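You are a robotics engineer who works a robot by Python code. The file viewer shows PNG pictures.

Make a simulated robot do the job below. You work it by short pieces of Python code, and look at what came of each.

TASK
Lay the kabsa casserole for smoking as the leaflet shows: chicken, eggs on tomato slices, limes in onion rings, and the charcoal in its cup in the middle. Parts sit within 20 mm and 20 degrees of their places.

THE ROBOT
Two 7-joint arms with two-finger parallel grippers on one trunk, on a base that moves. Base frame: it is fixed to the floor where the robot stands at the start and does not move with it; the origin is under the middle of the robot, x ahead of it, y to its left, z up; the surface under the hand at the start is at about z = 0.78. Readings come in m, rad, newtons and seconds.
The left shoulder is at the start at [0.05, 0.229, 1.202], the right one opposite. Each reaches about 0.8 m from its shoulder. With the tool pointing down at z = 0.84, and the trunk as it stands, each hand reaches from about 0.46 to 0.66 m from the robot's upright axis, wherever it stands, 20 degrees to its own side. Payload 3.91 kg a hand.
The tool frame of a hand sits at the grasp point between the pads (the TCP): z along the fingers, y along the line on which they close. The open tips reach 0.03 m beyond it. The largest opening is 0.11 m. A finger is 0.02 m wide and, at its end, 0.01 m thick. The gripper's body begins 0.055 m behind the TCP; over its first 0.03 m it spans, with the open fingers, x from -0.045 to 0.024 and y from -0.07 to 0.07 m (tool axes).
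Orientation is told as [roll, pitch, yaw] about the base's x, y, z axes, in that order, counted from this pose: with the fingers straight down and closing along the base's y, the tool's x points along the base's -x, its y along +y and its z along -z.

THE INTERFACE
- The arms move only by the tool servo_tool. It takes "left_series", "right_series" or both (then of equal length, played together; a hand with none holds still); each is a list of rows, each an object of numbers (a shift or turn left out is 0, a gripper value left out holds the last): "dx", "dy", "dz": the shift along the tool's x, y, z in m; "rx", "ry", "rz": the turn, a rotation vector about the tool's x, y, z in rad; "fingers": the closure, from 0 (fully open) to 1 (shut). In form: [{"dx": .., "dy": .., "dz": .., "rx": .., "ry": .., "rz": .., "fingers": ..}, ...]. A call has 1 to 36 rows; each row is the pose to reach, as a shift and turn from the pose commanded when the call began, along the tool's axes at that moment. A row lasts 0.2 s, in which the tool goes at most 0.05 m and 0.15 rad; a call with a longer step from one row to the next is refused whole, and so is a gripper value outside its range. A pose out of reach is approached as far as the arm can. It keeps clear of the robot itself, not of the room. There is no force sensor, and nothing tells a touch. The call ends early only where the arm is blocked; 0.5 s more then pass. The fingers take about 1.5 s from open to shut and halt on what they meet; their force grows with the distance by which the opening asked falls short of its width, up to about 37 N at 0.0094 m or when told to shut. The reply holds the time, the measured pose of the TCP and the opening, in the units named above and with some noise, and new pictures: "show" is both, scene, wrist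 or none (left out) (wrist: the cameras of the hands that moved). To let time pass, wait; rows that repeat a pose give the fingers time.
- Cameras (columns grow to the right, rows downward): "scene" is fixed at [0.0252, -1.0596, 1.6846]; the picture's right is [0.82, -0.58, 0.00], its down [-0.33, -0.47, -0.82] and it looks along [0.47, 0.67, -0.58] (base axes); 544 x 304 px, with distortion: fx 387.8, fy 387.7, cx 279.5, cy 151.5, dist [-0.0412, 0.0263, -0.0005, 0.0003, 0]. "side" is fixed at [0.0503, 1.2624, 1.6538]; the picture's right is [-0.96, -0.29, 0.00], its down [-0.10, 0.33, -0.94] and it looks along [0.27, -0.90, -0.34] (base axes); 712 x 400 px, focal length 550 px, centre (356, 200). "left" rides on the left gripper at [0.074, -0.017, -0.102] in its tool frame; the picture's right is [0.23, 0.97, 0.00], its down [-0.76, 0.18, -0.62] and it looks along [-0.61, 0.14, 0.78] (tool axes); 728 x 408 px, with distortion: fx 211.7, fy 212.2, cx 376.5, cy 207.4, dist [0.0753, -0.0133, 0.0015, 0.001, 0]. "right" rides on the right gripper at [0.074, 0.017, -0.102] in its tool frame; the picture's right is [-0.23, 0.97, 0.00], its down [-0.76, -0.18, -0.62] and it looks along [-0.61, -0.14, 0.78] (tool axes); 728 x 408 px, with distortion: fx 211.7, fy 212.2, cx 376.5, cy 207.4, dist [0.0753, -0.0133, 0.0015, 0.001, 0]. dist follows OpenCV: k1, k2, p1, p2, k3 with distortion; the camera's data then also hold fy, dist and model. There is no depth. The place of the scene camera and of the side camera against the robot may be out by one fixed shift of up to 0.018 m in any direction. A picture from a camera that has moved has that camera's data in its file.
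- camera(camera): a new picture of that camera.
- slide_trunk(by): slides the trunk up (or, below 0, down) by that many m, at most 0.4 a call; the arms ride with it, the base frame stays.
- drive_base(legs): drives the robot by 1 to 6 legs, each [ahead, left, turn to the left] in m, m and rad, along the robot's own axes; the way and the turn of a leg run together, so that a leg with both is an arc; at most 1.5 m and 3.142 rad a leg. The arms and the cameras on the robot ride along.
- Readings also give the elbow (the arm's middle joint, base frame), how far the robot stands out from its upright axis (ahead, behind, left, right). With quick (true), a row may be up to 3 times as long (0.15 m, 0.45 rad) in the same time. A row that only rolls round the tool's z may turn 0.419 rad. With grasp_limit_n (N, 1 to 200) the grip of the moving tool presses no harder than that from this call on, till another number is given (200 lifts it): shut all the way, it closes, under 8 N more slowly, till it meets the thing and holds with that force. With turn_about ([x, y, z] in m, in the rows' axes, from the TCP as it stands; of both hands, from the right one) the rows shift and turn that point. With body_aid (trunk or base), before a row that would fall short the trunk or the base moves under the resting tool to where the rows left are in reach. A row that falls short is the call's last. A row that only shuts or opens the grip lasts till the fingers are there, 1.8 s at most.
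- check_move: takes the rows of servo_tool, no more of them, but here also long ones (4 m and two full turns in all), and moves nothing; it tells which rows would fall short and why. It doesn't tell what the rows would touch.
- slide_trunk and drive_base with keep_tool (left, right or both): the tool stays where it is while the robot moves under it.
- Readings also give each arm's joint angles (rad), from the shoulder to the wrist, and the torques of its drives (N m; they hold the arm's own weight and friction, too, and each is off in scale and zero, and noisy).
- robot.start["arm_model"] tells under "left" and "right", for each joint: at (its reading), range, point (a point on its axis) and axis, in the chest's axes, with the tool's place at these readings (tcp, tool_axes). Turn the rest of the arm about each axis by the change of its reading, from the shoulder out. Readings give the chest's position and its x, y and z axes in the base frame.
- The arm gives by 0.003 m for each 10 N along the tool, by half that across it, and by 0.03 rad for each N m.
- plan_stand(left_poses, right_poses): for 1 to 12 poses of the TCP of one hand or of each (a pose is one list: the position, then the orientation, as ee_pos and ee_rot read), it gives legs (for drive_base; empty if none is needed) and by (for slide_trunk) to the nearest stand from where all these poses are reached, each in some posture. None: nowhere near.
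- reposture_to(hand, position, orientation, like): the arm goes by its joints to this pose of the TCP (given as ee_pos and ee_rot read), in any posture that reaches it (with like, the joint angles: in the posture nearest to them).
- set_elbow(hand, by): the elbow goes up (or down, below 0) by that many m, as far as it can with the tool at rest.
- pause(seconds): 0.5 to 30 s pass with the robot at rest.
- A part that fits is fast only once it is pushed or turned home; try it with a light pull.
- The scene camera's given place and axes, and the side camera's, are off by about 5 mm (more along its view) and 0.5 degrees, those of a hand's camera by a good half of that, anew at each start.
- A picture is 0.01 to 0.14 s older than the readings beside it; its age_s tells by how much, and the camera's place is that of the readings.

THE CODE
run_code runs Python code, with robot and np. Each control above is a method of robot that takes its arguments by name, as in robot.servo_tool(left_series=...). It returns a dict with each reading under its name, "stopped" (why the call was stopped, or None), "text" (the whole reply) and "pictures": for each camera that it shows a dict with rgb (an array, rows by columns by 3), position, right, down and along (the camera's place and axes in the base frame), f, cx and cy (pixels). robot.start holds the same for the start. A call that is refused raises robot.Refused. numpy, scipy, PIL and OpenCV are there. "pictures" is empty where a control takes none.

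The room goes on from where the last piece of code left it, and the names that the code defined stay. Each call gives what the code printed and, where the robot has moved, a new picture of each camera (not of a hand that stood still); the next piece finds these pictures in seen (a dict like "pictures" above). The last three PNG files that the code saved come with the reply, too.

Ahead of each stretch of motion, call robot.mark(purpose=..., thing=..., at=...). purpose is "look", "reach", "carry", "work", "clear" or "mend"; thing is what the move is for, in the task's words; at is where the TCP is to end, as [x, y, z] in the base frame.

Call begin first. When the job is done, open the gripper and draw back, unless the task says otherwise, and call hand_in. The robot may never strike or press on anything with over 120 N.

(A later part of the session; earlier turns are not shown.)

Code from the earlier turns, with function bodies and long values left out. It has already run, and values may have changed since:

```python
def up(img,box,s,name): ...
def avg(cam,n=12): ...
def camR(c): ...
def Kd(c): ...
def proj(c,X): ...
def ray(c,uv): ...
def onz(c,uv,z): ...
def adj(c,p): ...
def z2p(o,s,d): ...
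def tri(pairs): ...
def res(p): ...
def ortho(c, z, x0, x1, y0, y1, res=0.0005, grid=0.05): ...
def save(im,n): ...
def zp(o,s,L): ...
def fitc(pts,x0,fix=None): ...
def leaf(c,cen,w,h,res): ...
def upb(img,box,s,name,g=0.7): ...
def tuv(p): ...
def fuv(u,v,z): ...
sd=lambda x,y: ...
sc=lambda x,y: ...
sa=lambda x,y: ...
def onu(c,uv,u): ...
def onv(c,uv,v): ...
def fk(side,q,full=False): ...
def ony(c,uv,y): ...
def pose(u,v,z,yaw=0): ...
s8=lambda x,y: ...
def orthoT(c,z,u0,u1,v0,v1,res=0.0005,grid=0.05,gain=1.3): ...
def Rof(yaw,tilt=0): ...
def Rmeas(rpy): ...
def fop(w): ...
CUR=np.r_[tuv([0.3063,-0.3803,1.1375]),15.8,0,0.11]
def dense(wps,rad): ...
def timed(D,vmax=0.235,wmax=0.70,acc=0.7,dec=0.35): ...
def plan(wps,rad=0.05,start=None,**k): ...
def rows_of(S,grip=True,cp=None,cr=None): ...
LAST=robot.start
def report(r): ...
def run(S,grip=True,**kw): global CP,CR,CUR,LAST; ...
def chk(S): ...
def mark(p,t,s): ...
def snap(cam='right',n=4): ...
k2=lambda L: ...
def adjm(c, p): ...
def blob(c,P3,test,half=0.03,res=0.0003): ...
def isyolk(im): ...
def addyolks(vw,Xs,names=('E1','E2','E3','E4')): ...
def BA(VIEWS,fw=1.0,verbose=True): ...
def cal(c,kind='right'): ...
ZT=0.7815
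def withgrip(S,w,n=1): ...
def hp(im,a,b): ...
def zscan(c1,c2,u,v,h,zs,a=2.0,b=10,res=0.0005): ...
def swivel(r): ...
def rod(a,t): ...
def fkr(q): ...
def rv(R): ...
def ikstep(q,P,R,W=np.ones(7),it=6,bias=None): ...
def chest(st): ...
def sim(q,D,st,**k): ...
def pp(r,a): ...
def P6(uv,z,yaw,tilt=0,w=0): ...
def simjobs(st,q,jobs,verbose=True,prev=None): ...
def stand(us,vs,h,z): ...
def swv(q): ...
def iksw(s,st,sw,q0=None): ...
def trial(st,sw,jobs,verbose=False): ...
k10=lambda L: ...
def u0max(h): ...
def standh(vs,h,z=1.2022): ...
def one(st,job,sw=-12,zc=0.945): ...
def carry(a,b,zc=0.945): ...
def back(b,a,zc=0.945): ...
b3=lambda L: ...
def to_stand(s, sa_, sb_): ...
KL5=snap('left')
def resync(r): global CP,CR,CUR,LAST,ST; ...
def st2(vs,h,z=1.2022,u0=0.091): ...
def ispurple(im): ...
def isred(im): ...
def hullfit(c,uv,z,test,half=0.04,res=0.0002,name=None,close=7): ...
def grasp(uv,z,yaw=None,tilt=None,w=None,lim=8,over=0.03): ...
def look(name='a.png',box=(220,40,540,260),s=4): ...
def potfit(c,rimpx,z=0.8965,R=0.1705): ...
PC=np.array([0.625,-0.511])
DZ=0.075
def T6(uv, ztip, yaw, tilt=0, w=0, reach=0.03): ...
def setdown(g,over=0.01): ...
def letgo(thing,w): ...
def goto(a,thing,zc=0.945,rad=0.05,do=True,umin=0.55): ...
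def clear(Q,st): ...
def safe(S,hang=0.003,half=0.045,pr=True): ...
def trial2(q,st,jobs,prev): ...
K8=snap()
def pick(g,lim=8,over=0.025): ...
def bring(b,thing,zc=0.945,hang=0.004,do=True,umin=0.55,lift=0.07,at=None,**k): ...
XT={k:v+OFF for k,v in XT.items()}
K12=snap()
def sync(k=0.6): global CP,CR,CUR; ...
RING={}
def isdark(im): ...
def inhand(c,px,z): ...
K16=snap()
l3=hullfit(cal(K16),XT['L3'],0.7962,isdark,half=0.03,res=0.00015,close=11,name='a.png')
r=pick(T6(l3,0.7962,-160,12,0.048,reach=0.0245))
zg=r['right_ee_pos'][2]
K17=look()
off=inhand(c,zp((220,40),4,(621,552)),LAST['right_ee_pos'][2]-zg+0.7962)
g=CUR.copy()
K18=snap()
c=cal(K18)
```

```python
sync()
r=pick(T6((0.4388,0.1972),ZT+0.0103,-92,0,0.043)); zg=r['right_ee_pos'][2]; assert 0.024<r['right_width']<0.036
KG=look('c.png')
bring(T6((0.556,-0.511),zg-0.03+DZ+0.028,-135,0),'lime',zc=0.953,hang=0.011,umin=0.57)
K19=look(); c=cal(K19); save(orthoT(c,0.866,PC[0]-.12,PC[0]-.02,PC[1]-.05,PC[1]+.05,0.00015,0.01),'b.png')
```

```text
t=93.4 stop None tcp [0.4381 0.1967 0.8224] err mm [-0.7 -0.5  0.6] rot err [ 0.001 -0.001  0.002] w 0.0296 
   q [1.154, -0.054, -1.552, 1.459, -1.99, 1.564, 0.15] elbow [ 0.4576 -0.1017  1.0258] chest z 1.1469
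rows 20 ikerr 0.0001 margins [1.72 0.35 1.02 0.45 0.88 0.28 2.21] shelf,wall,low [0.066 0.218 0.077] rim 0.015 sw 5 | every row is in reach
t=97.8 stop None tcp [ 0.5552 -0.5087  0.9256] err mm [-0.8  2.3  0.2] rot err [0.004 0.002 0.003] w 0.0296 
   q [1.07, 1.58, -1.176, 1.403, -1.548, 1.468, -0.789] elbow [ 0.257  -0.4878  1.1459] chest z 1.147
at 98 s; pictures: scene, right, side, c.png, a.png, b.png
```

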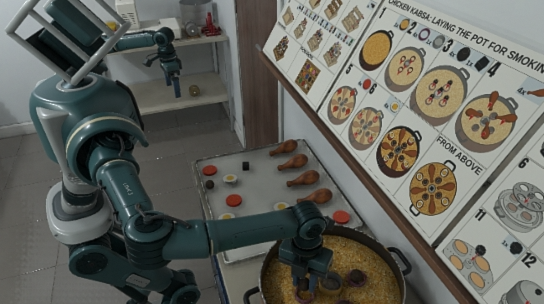

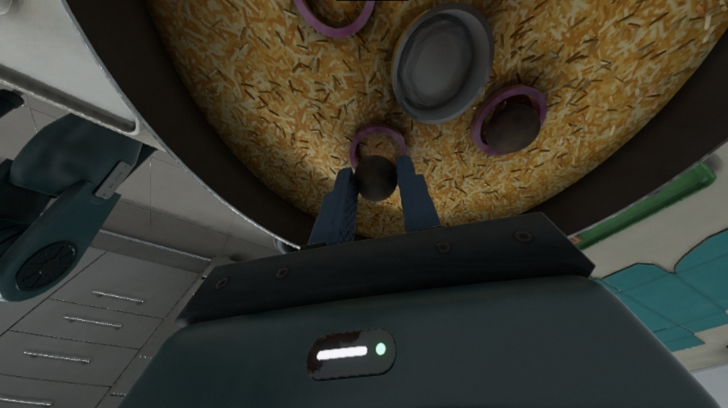

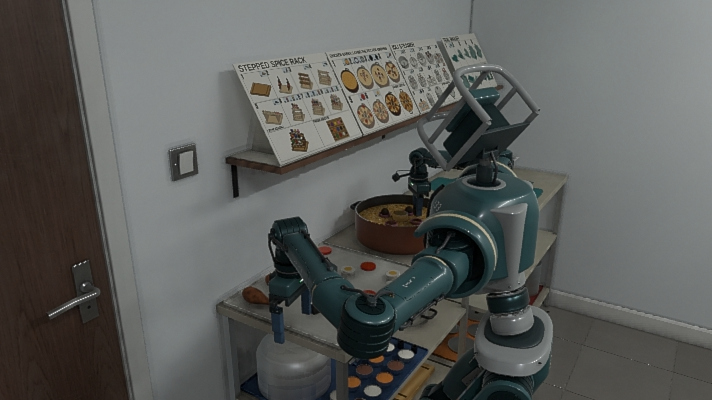

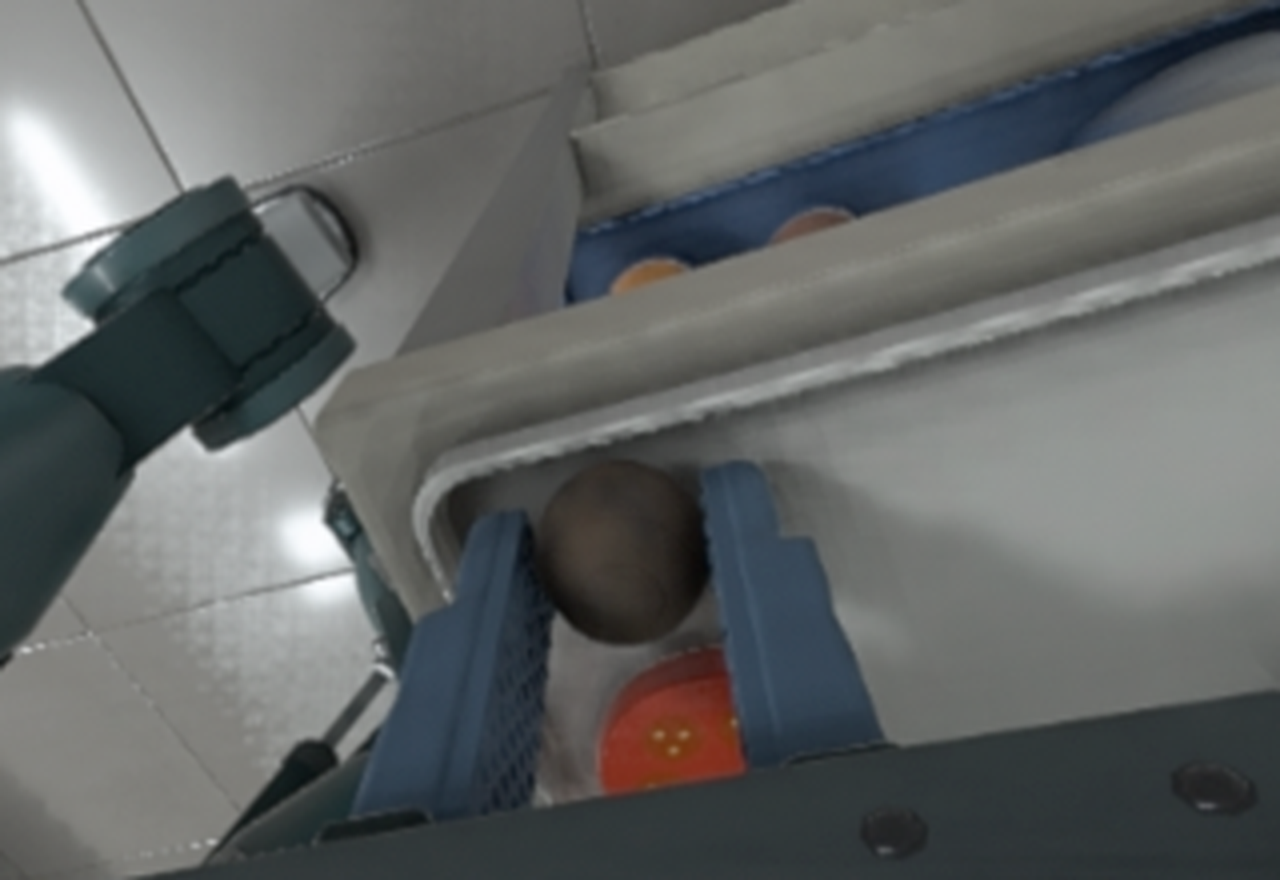

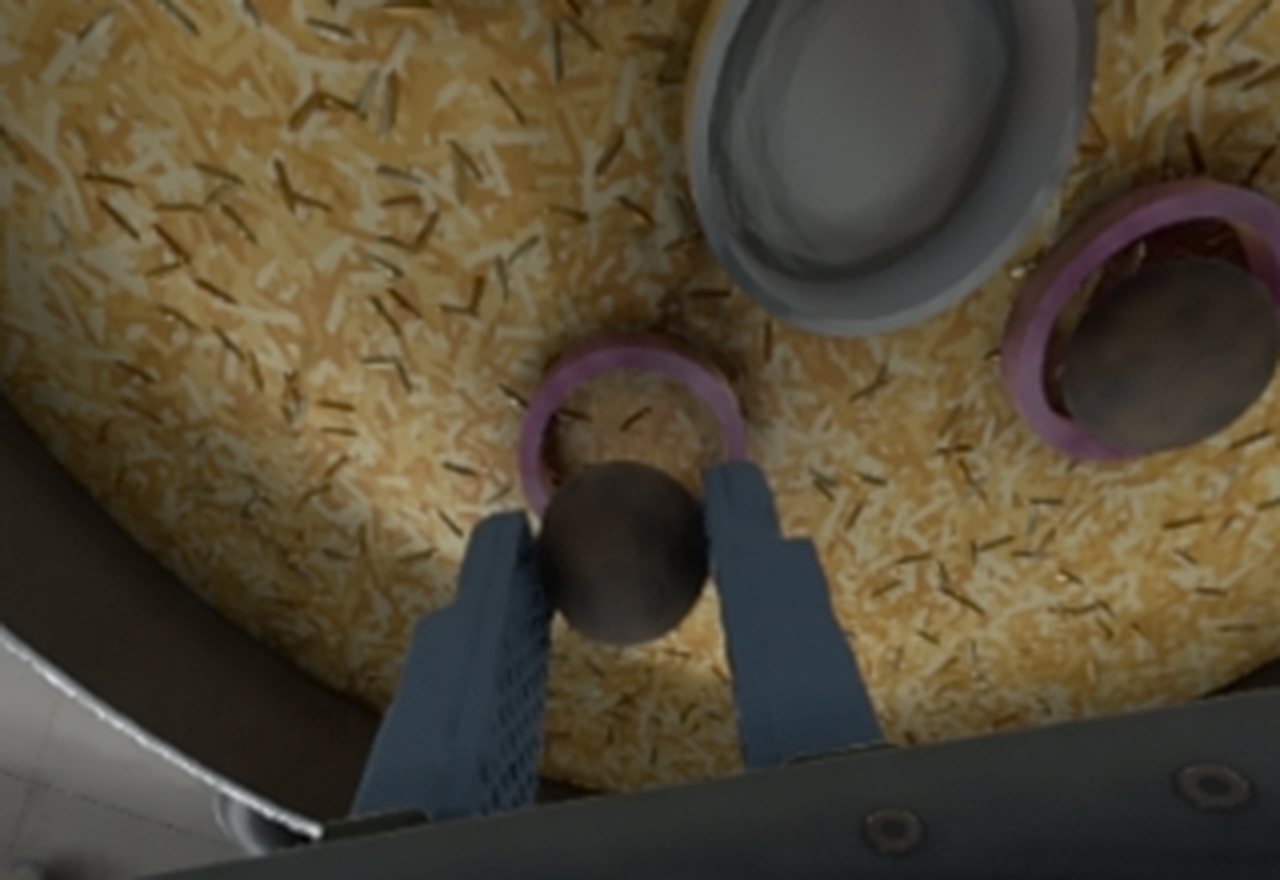

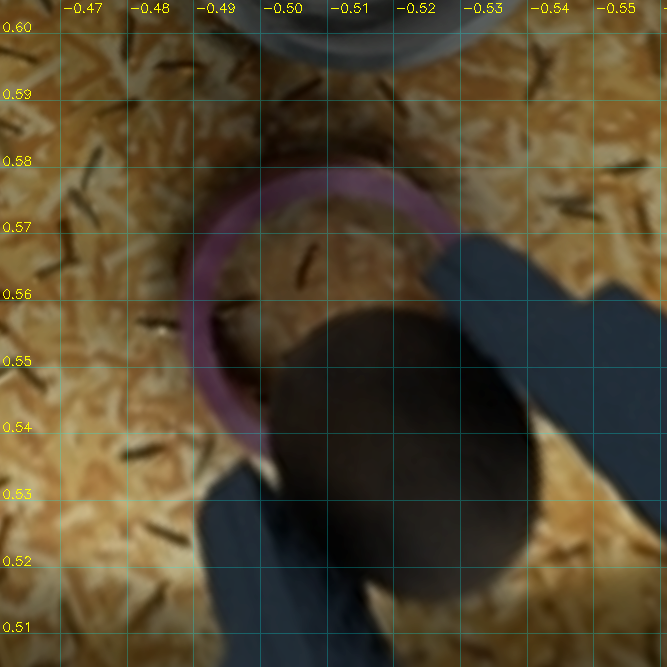

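```python
off=inhand(c,zp((220,40),4,(622,553)),LAST['right_ee_pos'][2]-zg+0.7962); print('lime in hand',off)
sync(); g=CUR.copy(); g[:2]=np.array([0.557,-0.5113])-off; g[2]=zg+DZ+0.0008
setdown(g,0.015); letgo('lime',0.041); KP=look('b.png')
goto(T6(XT['L2'],ZT+0.055,-168,0,0.046),'lime',umin=0.57)
K20=snap(); c=cal(K20); l2=hullfit(c,XT['L2'],0.7962,isdark,half=0.03,res=0.00015,close=11,name='a.png'); print(XT['L2'])
```

```text
lime in hand [-0.0002 -0.0016]
t=99.0 stop None tcp [ 0.5576 -0.5096  0.8975] err mm [ 0.4  0.1 -0.7] rot err [0.004 0.002 0.003] w 0.0296 
   q [1.026, 1.553, -1.206, 1.374, -1.543, 1.396, -0.796] elbow [ 0.2605 -0.4894  1.1392] chest z 1.147
t=99.6 stop None tcp [ 0.5579 -0.5095  0.8975] err mm [ 0.7  0.2 -0.7] rot err [ 0.002  0.001 -0.003] w 0.0404 
   q [1.026, 1.553, -1.204, 1.374, -1.545, 1.396, -0.791] elbow [ 0.2605 -0.4894  1.1392] chest z 1.1469
rows 16 ikerr 0.0001 margins [1.84 0.84 1.18 0.33 0.87 0.22 1.48] shelf,wall,low [0.07  0.203 0.08 ] rim 0.018 sw -21 | every row is in reach
t=103.3 stop None tcp [0.4283 0.043  0.8669] err mm [0.9 0.2 0.4] rot err [ 0.  0. -0.] w 0.0454 
   q [1.105, 0.44, -1.414, 2.059, -1.967, 1.719, 1.525] elbow [ 0.4581 -0.2545  1.0203] chest z 1.1468
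  fit [0.4239 0.0448] axes mm [35.8 45.6] ang -77.3
[0.4273 0.0428 0.7963]
at 103 s; pictures: scene, right, side, b.png, a.png
```

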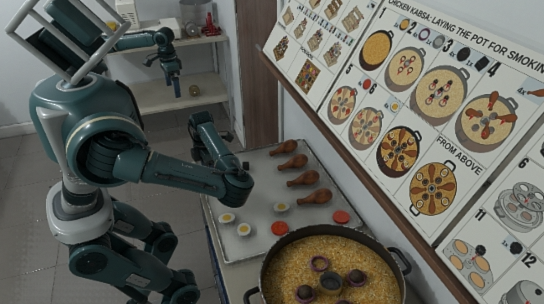

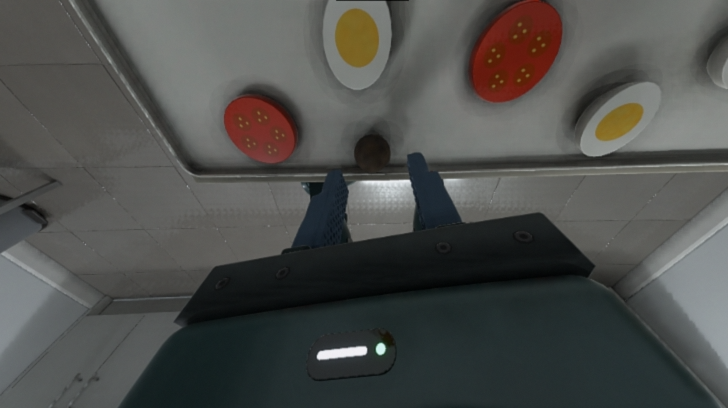

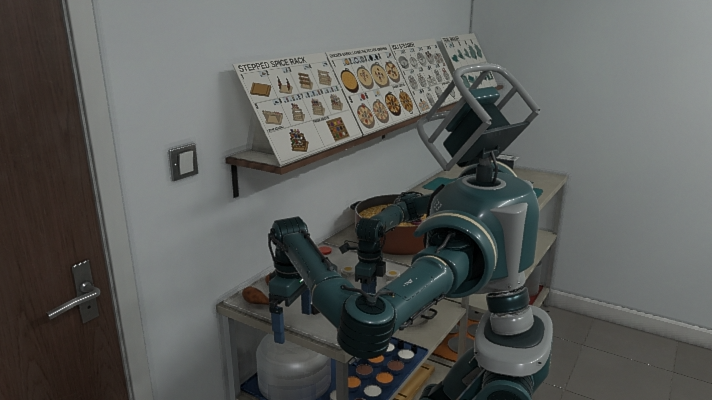

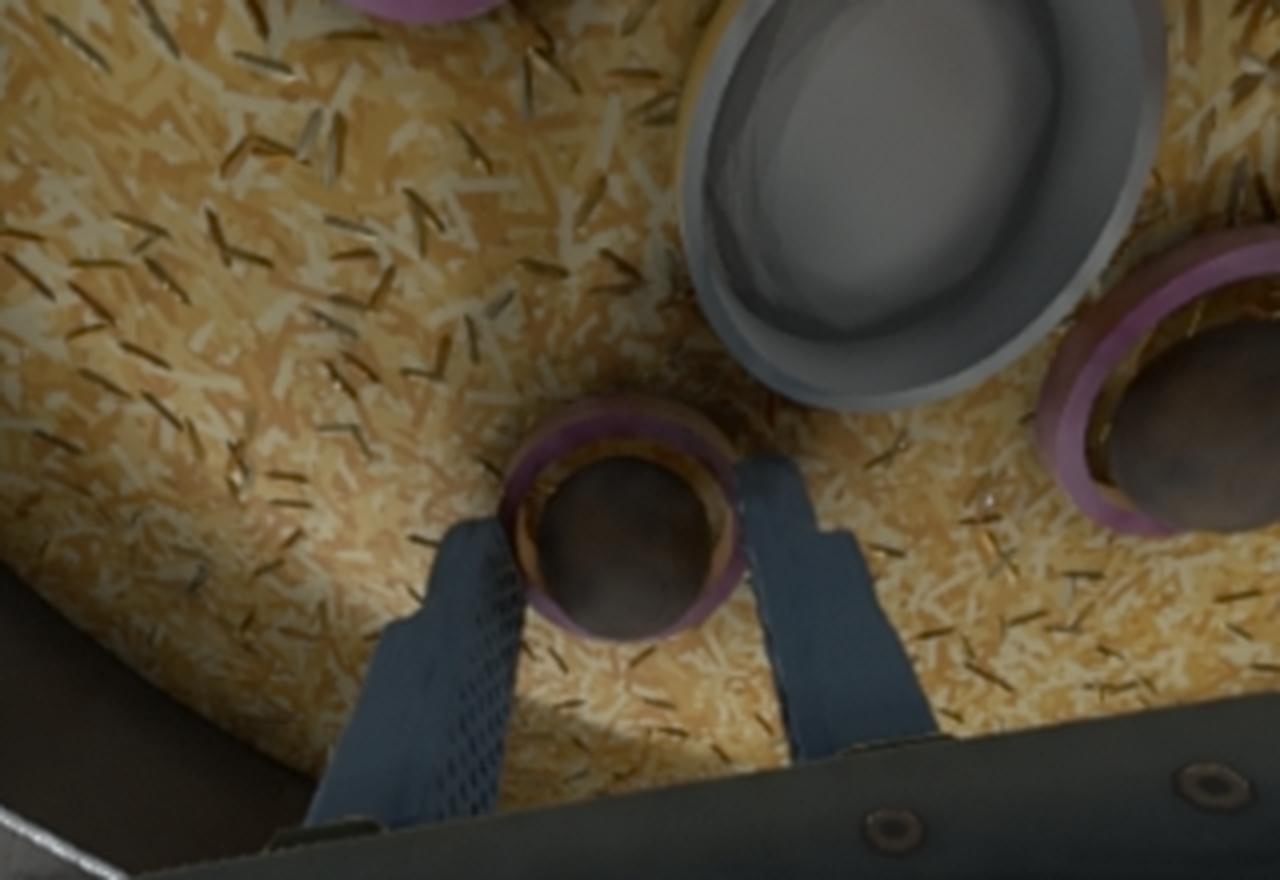

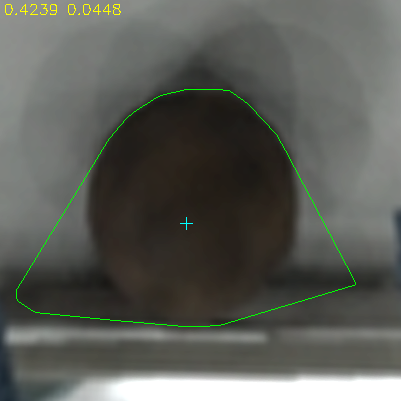

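```python
sync()
r=pick(T6((0.427,0.0438),ZT+0.0098,-168,0,0.046)); zg=r['right_ee_pos'][2]; assert 0.024<r['right_width']<0.036
KG=snap()
bring(T6((0.6248,-0.440),zg-0.03+DZ+0.028,-140,0),'lime',zc=0.953,hang=0.011,umin=0.59)
K21=look(); c=cal(K21); save(orthoT(c,0.866,PC[0]-.05,PC[0]+.05,PC[1]+.02,PC[1]+.12,0.00015,0.01),'b.png')
```

```text
t=106.6 stop None tcp [0.4266 0.0418 0.8209] err mm [-0.4 -2.  -0.4] rot err [ 0.  0. -0.] w 0.0294 
   q [1.035, 0.44, -1.484, 2.005, -2.072, 1.637, 1.494] elbow [ 0.4501 -0.2586  1.0009] chest z 1.1468
rows 16 ikerr 0.0002 margins [1.74 0.84 1.09 0.36 0.8  0.26 1.48] shelf,wall,low [0.03  0.148 0.076] rim 0.015 sw -3 | every row is in reach
t=110.3 stop None tcp [ 0.6241 -0.4398  0.9229] err mm [-0.7  0.2 -1. ] rot err [ 0.001 -0.001  0.003] w 0.0295 
   q [1.161, 1.319, -1.15, 1.306, -1.672, 1.567, -0.555] elbow [ 0.3282 -0.4606  1.1181] chest z 1.1472
at 110 s; pictures: scene, right, side, a.png, b.png
```

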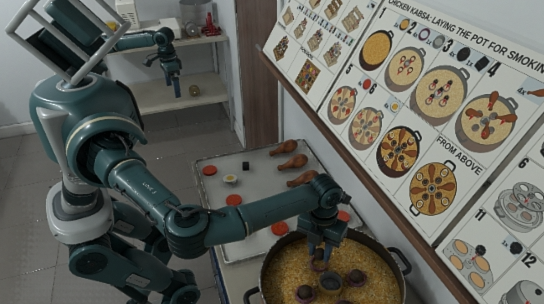

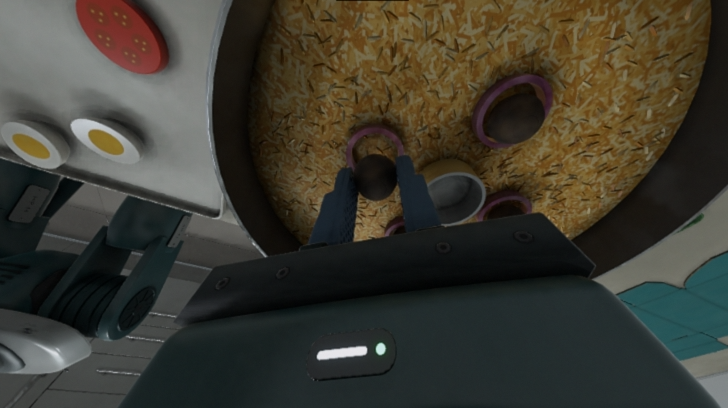

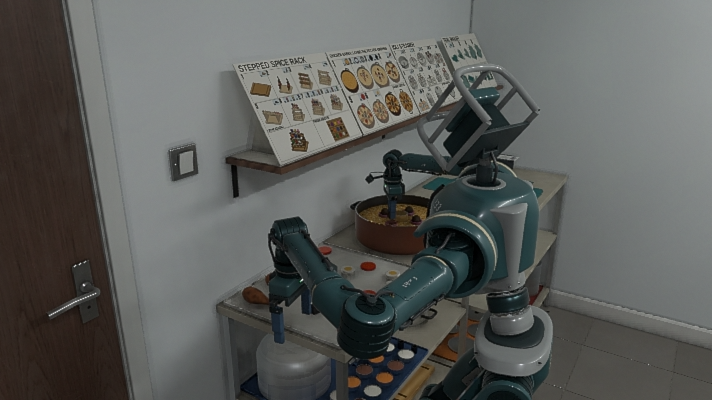

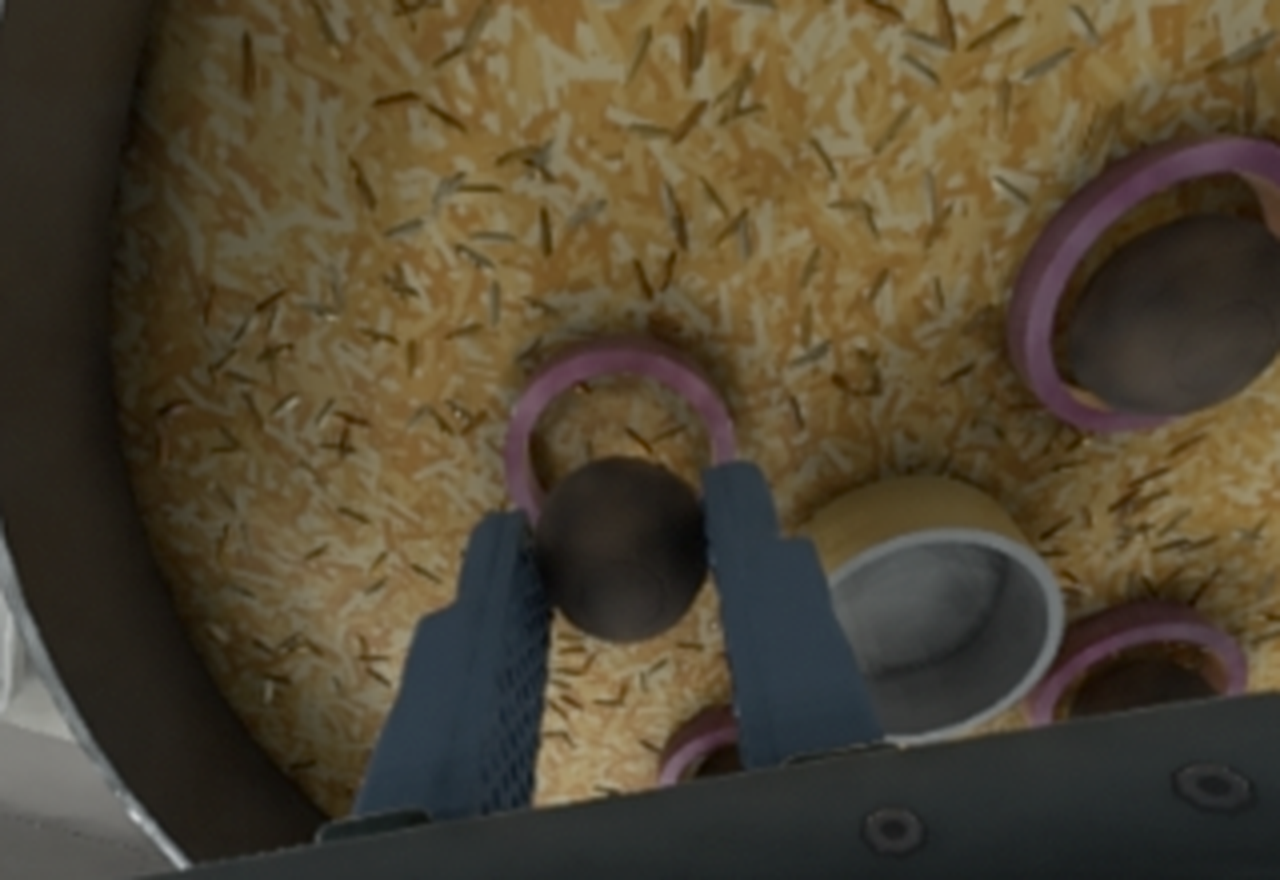

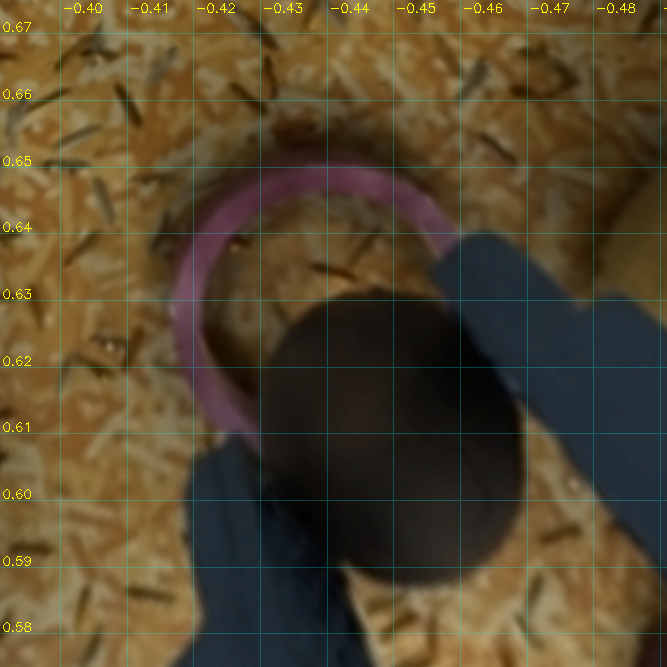

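```python
off=inhand(c,zp((220,40),4,(622,549)),LAST['right_ee_pos'][2]-zg+0.7962); print('lime in hand',off)
sync(); g=CUR.copy(); g[:2]=np.array([0.6266,-0.4402])-off; g[2]=zg+DZ+0.0018
setdown(g,0.015); letgo('lime',0.041); KP=look('b.png')
u,v=XT['CH'][:2]
ims=[orthoT(cal(K_),0.8055,u-.035,u+.035,v-.035,v+.035,0.00015,0.01,gain=3.0) for K_ in (K12,K18,K8)]
save(np.hstack(ims),'a.png'); print(XT['CH'])
```

```text
lime in hand [ 0.0036 -0.0008]
t=111.4 stop None tcp [ 0.6232 -0.4405  0.8978] err mm [ 0.1 -1.   0.1] rot err [ 0.001 -0.001  0.003] w 0.0295 
   q [1.11, 1.314, -1.166, 1.297, -1.667, 1.501, -0.559] elbow [ 0.3215 -0.4611  1.1107] chest z 1.1473
t=111.9 stop None tcp [ 0.6231 -0.4404  0.8978] err mm [ 0.1 -0.9  0.1] rot err [-0.001 -0.001  0.003] w 0.0407 
   q [1.11, 1.316, -1.166, 1.299, -1.667, 1.501, -0.559] elbow [ 0.3215 -0.4611  1.1107] chest z 1.1472
[0.5744 0.1057 0.7941]
at 112 s; pictures: scene, right, side, b.png, a.png
```

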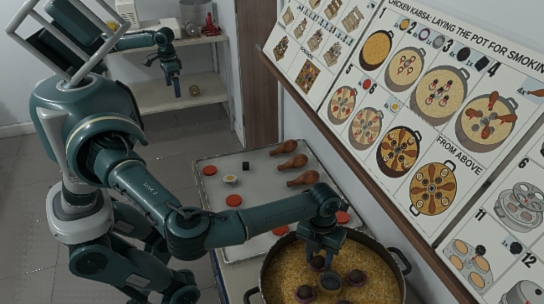

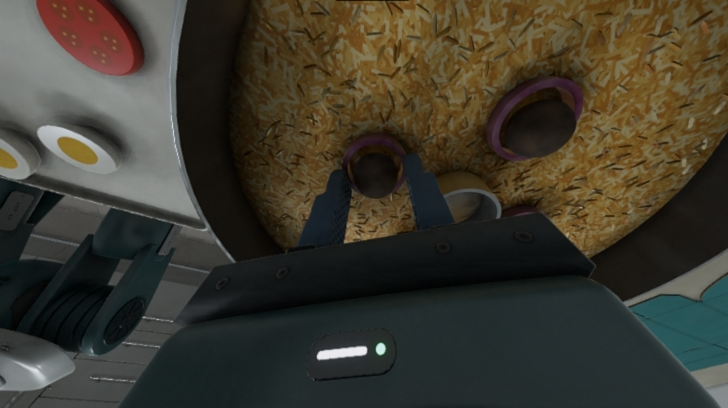

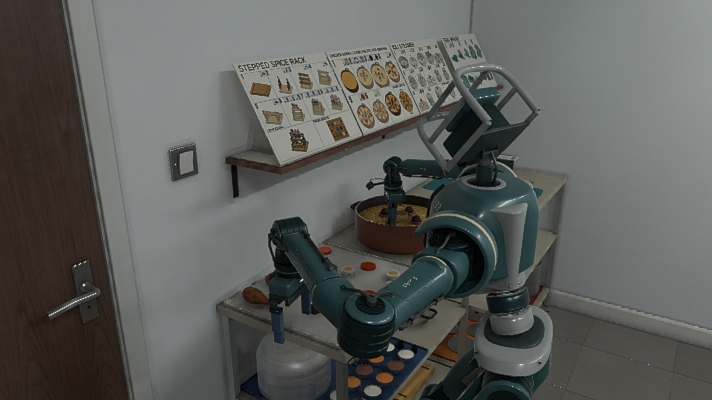

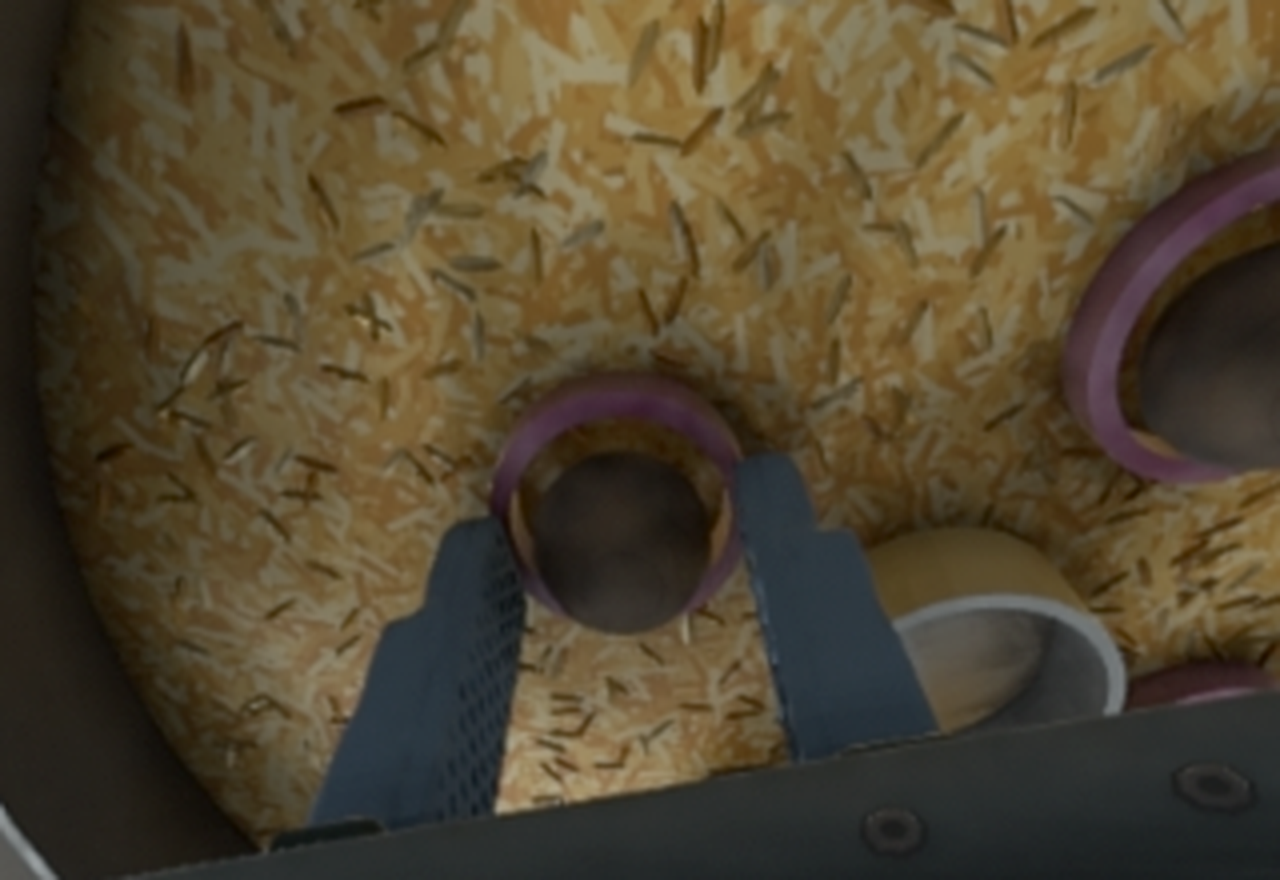

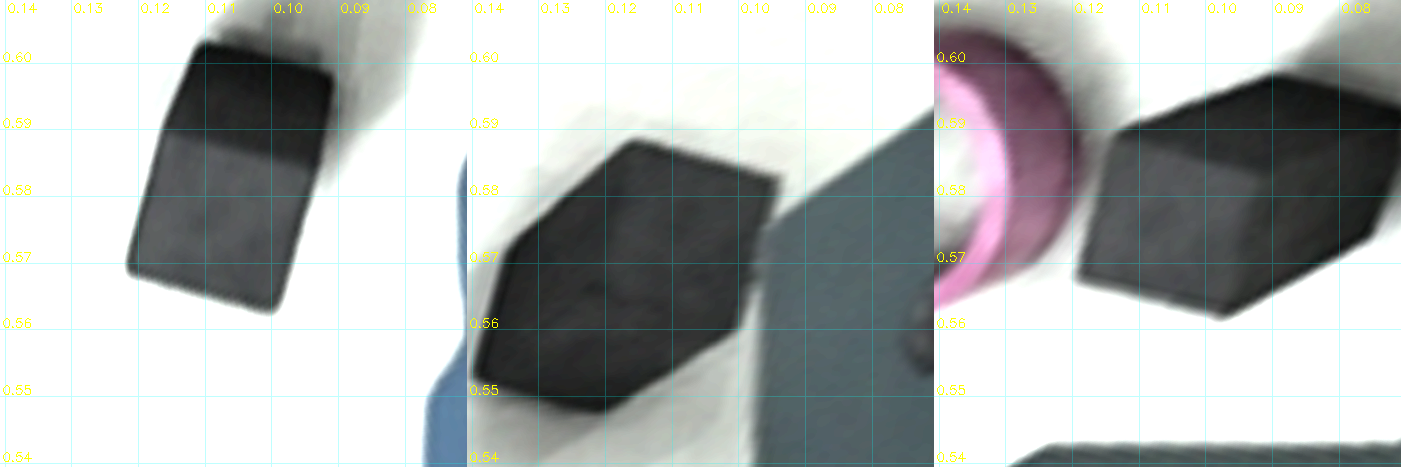

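```python
ch=np.array([0.5755,0.1065])
goto(T6(ch,ZT+0.055,-195.5,0,0.04),'charcoal')
K22=snap(); u,v=ch
save(np.hstack([orthoT(cal(K22),z,u-.035,u+.035,v-.035,v+.035,0.00012,0.01,gain=2.6) for z in (0.805,0.7815)]),'a.png')
```

```text
rows 16 ikerr 0.0002 margins [1.74 0.59 1.25 0.74 0.88 0.28 1.44] shelf,wall,low [0.036 0.149 0.079] rim 0.018 sw -21 | every row is in reach
t=115.5 stop None tcp [0.5768 0.1046 0.868 ] err mm [ 1.3 -1.9  1.5] rot err [-0.002  0.003  0.003] w 0.0407 
   q [1.22, 0.197, -1.351, 1.363, -1.937, 1.641, 1.56] elbow [ 0.4771 -0.1782  1.0454] chest z 1.147
at 116 s; pictures: scene, right, side, a.png
```

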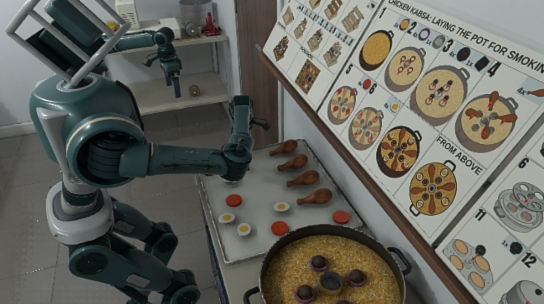

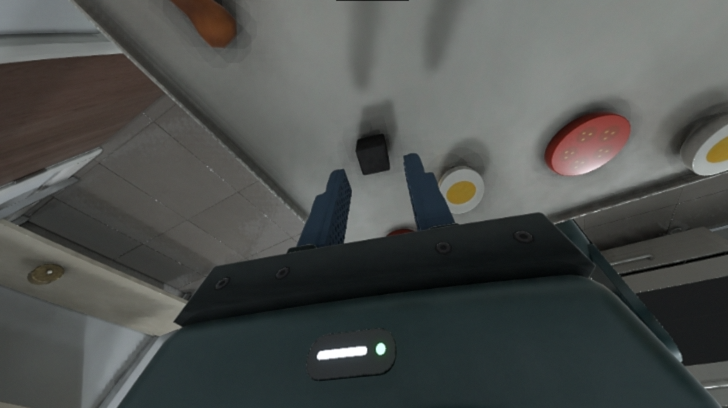

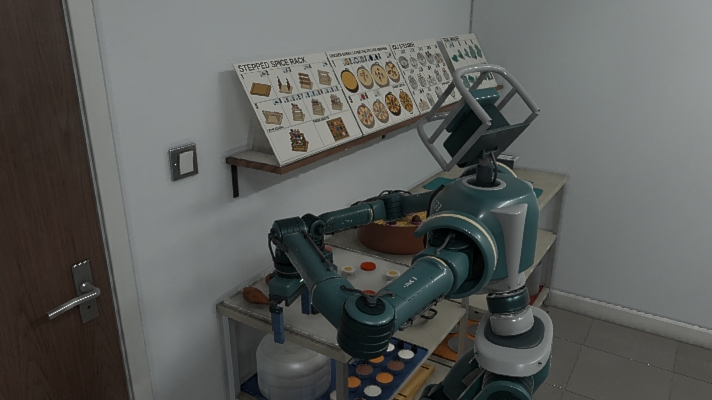

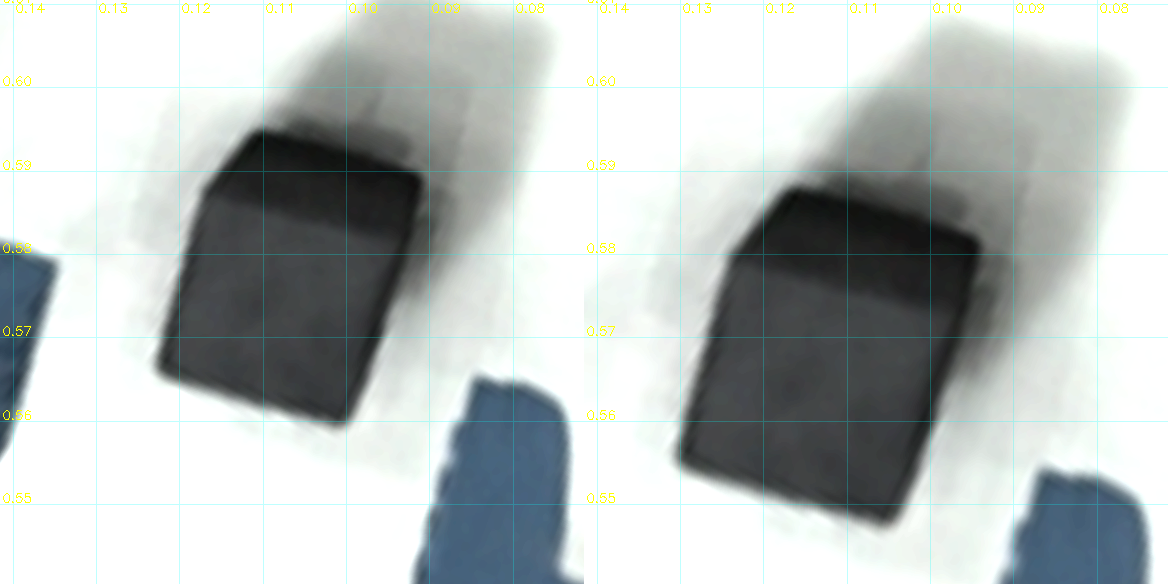

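```python
sync()
r=pick(T6((0.574,0.1078),0.7982,-195.5,0,0.04)); zg=r['right_ee_pos'][2]; assert 0.019<r['right_width']<0.028
KG=look('c.png')
bring(T6(PC,0.915,-180.5,0),'charcoal',zc=0.958,hang=0.017,umin=0.58)
K23=look(); c=cal(K23); save(orthoT(c,0.881,PC[0]-.05,PC[0]+.05,PC[1]-.05,PC[1]+.05,0.00015,0.01),'b.png')
```

```text
t=117.9 stop None tcp [0.5738 0.1079 0.8266] err mm [-0.2  0.1 -1.6] rot err [-0.002  0.002 -0.002] w 0.0242 
   q [1.164, 0.18, -1.389, 1.316, -1.983, 1.569, 1.552] elbow [ 0.4718 -0.1722  1.0261] chest z 1.147
rows 17 ikerr 0.0001 margins [1.71 0.59 1.18 0.72 0.88 0.28 1.42] shelf,wall,low [0.022 0.141 0.083] rim 0.014 sw -7 | every row is in reach
t=121.6 stop None tcp [ 0.6239 -0.5112  0.945 ] err mm [-1.1 -0.2 -0. ] rot err [0.004 0.002 0.001] w 0.0242 
   q [1.19, 1.312, -1.094, 1.061, -1.703, 1.621, -0.091] elbow [ 0.3285 -0.4618  1.1238] chest z 1.1503
at 122 s; pictures: scene, right, side, c.png, a.png, b.png
```

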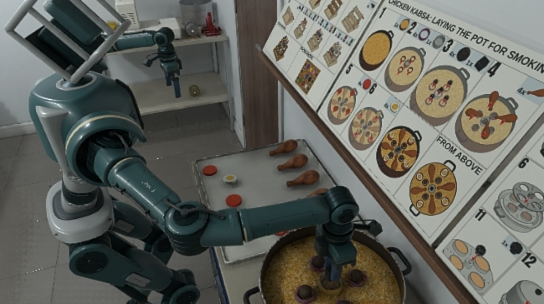

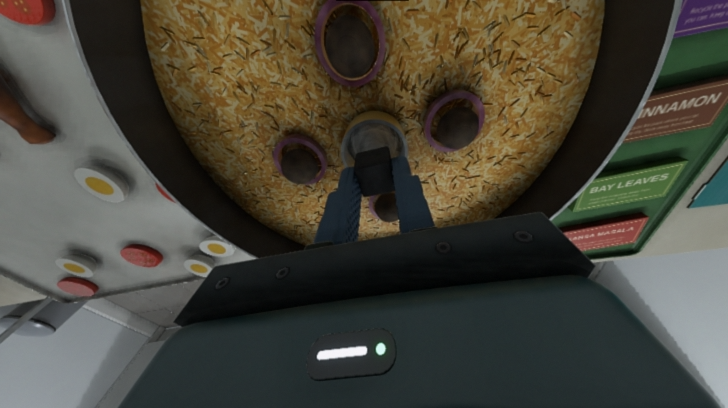

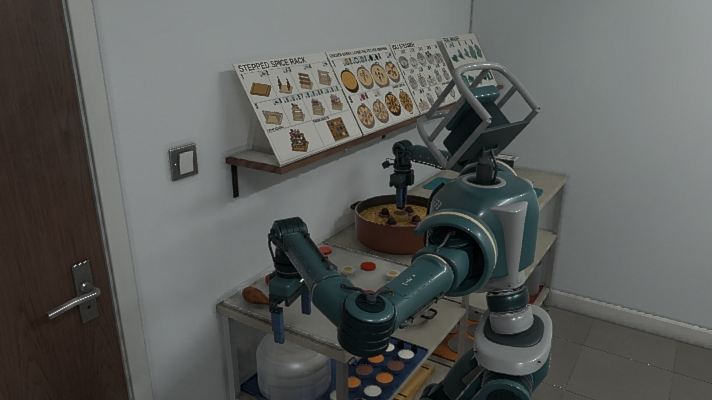

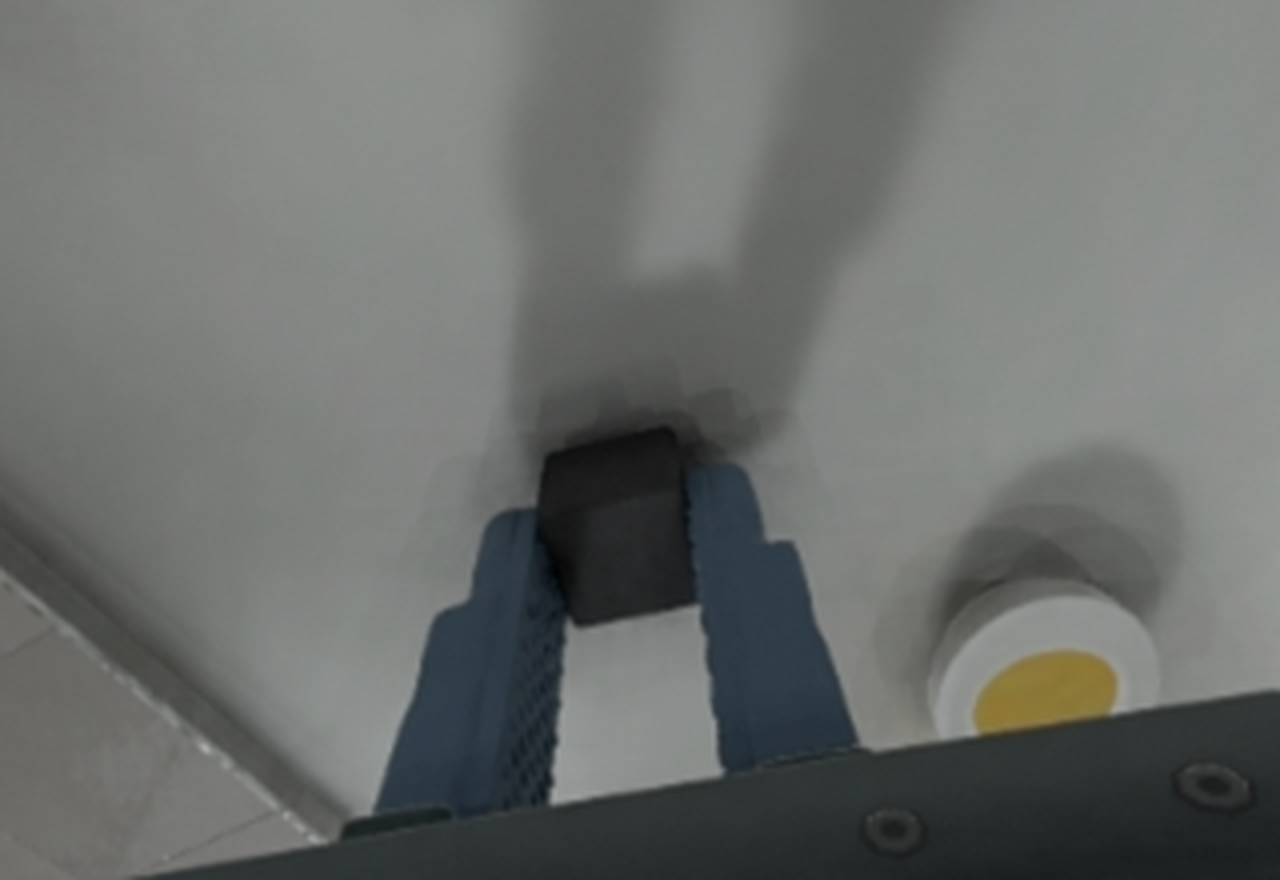

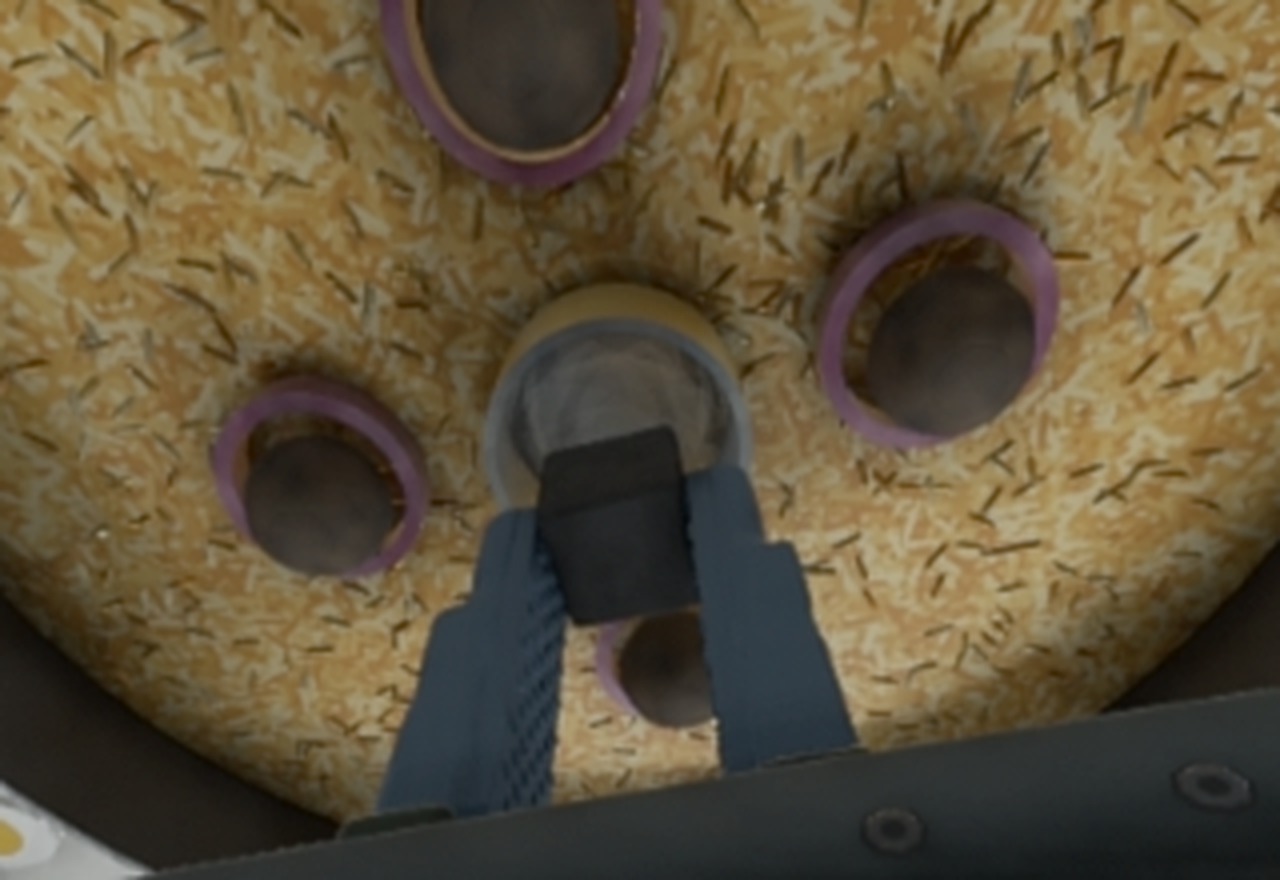

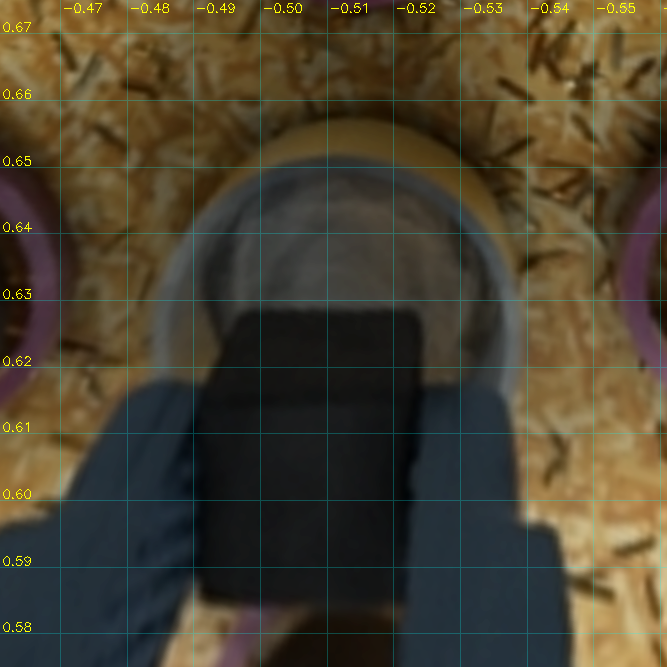

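```python
sync(); g=CUR.copy(); g[:2]=[0.6243,-0.5114]; g[2]=0.9097
setdown(g,0.02); letgo('charcoal',0.0295); KP=look('b.png')
KL=snap('left')
save(np.vstack([orthoT(cal(K_,kd),0.803,0.66,0.85,-0.2,0.21,0.0004,0.02) for K_,kd in ((K17,'right'),(KL,'left'))]),'a.png')
save(np.vstack([orthoT(cal(K_,kd),0.803,0.66,0.85,-0.2,0.21,0.0004,0.02) for K_,kd in ((K16,'right'),(KL5,'left'))]),'c.png')
```

```text
t=122.7 stop None tcp [ 0.6242 -0.5104  0.9099] err mm [-0.1  1.   0.2] rot err [0.002 0.002 0.001] w 0.0242 
   q [1.117, 1.3, -1.112, 1.044, -1.681, 1.531, -0.094] elbow [ 0.3287 -0.4608  1.1124] chest z 1.1503
t=123.3 stop None tcp [ 0.6242 -0.5103  0.9099] err mm [-0.1  1.1  0.2] rot err [0.002 0.002 0.001] w 0.0279 
   q [1.117, 1.3, -1.112, 1.044, -1.681, 1.531, -0.093] elbow [ 0.3287 -0.4608  1.1124] chest z 1.1503
at 123 s; pictures: scene, right, side, b.png, a.png, c.png
```

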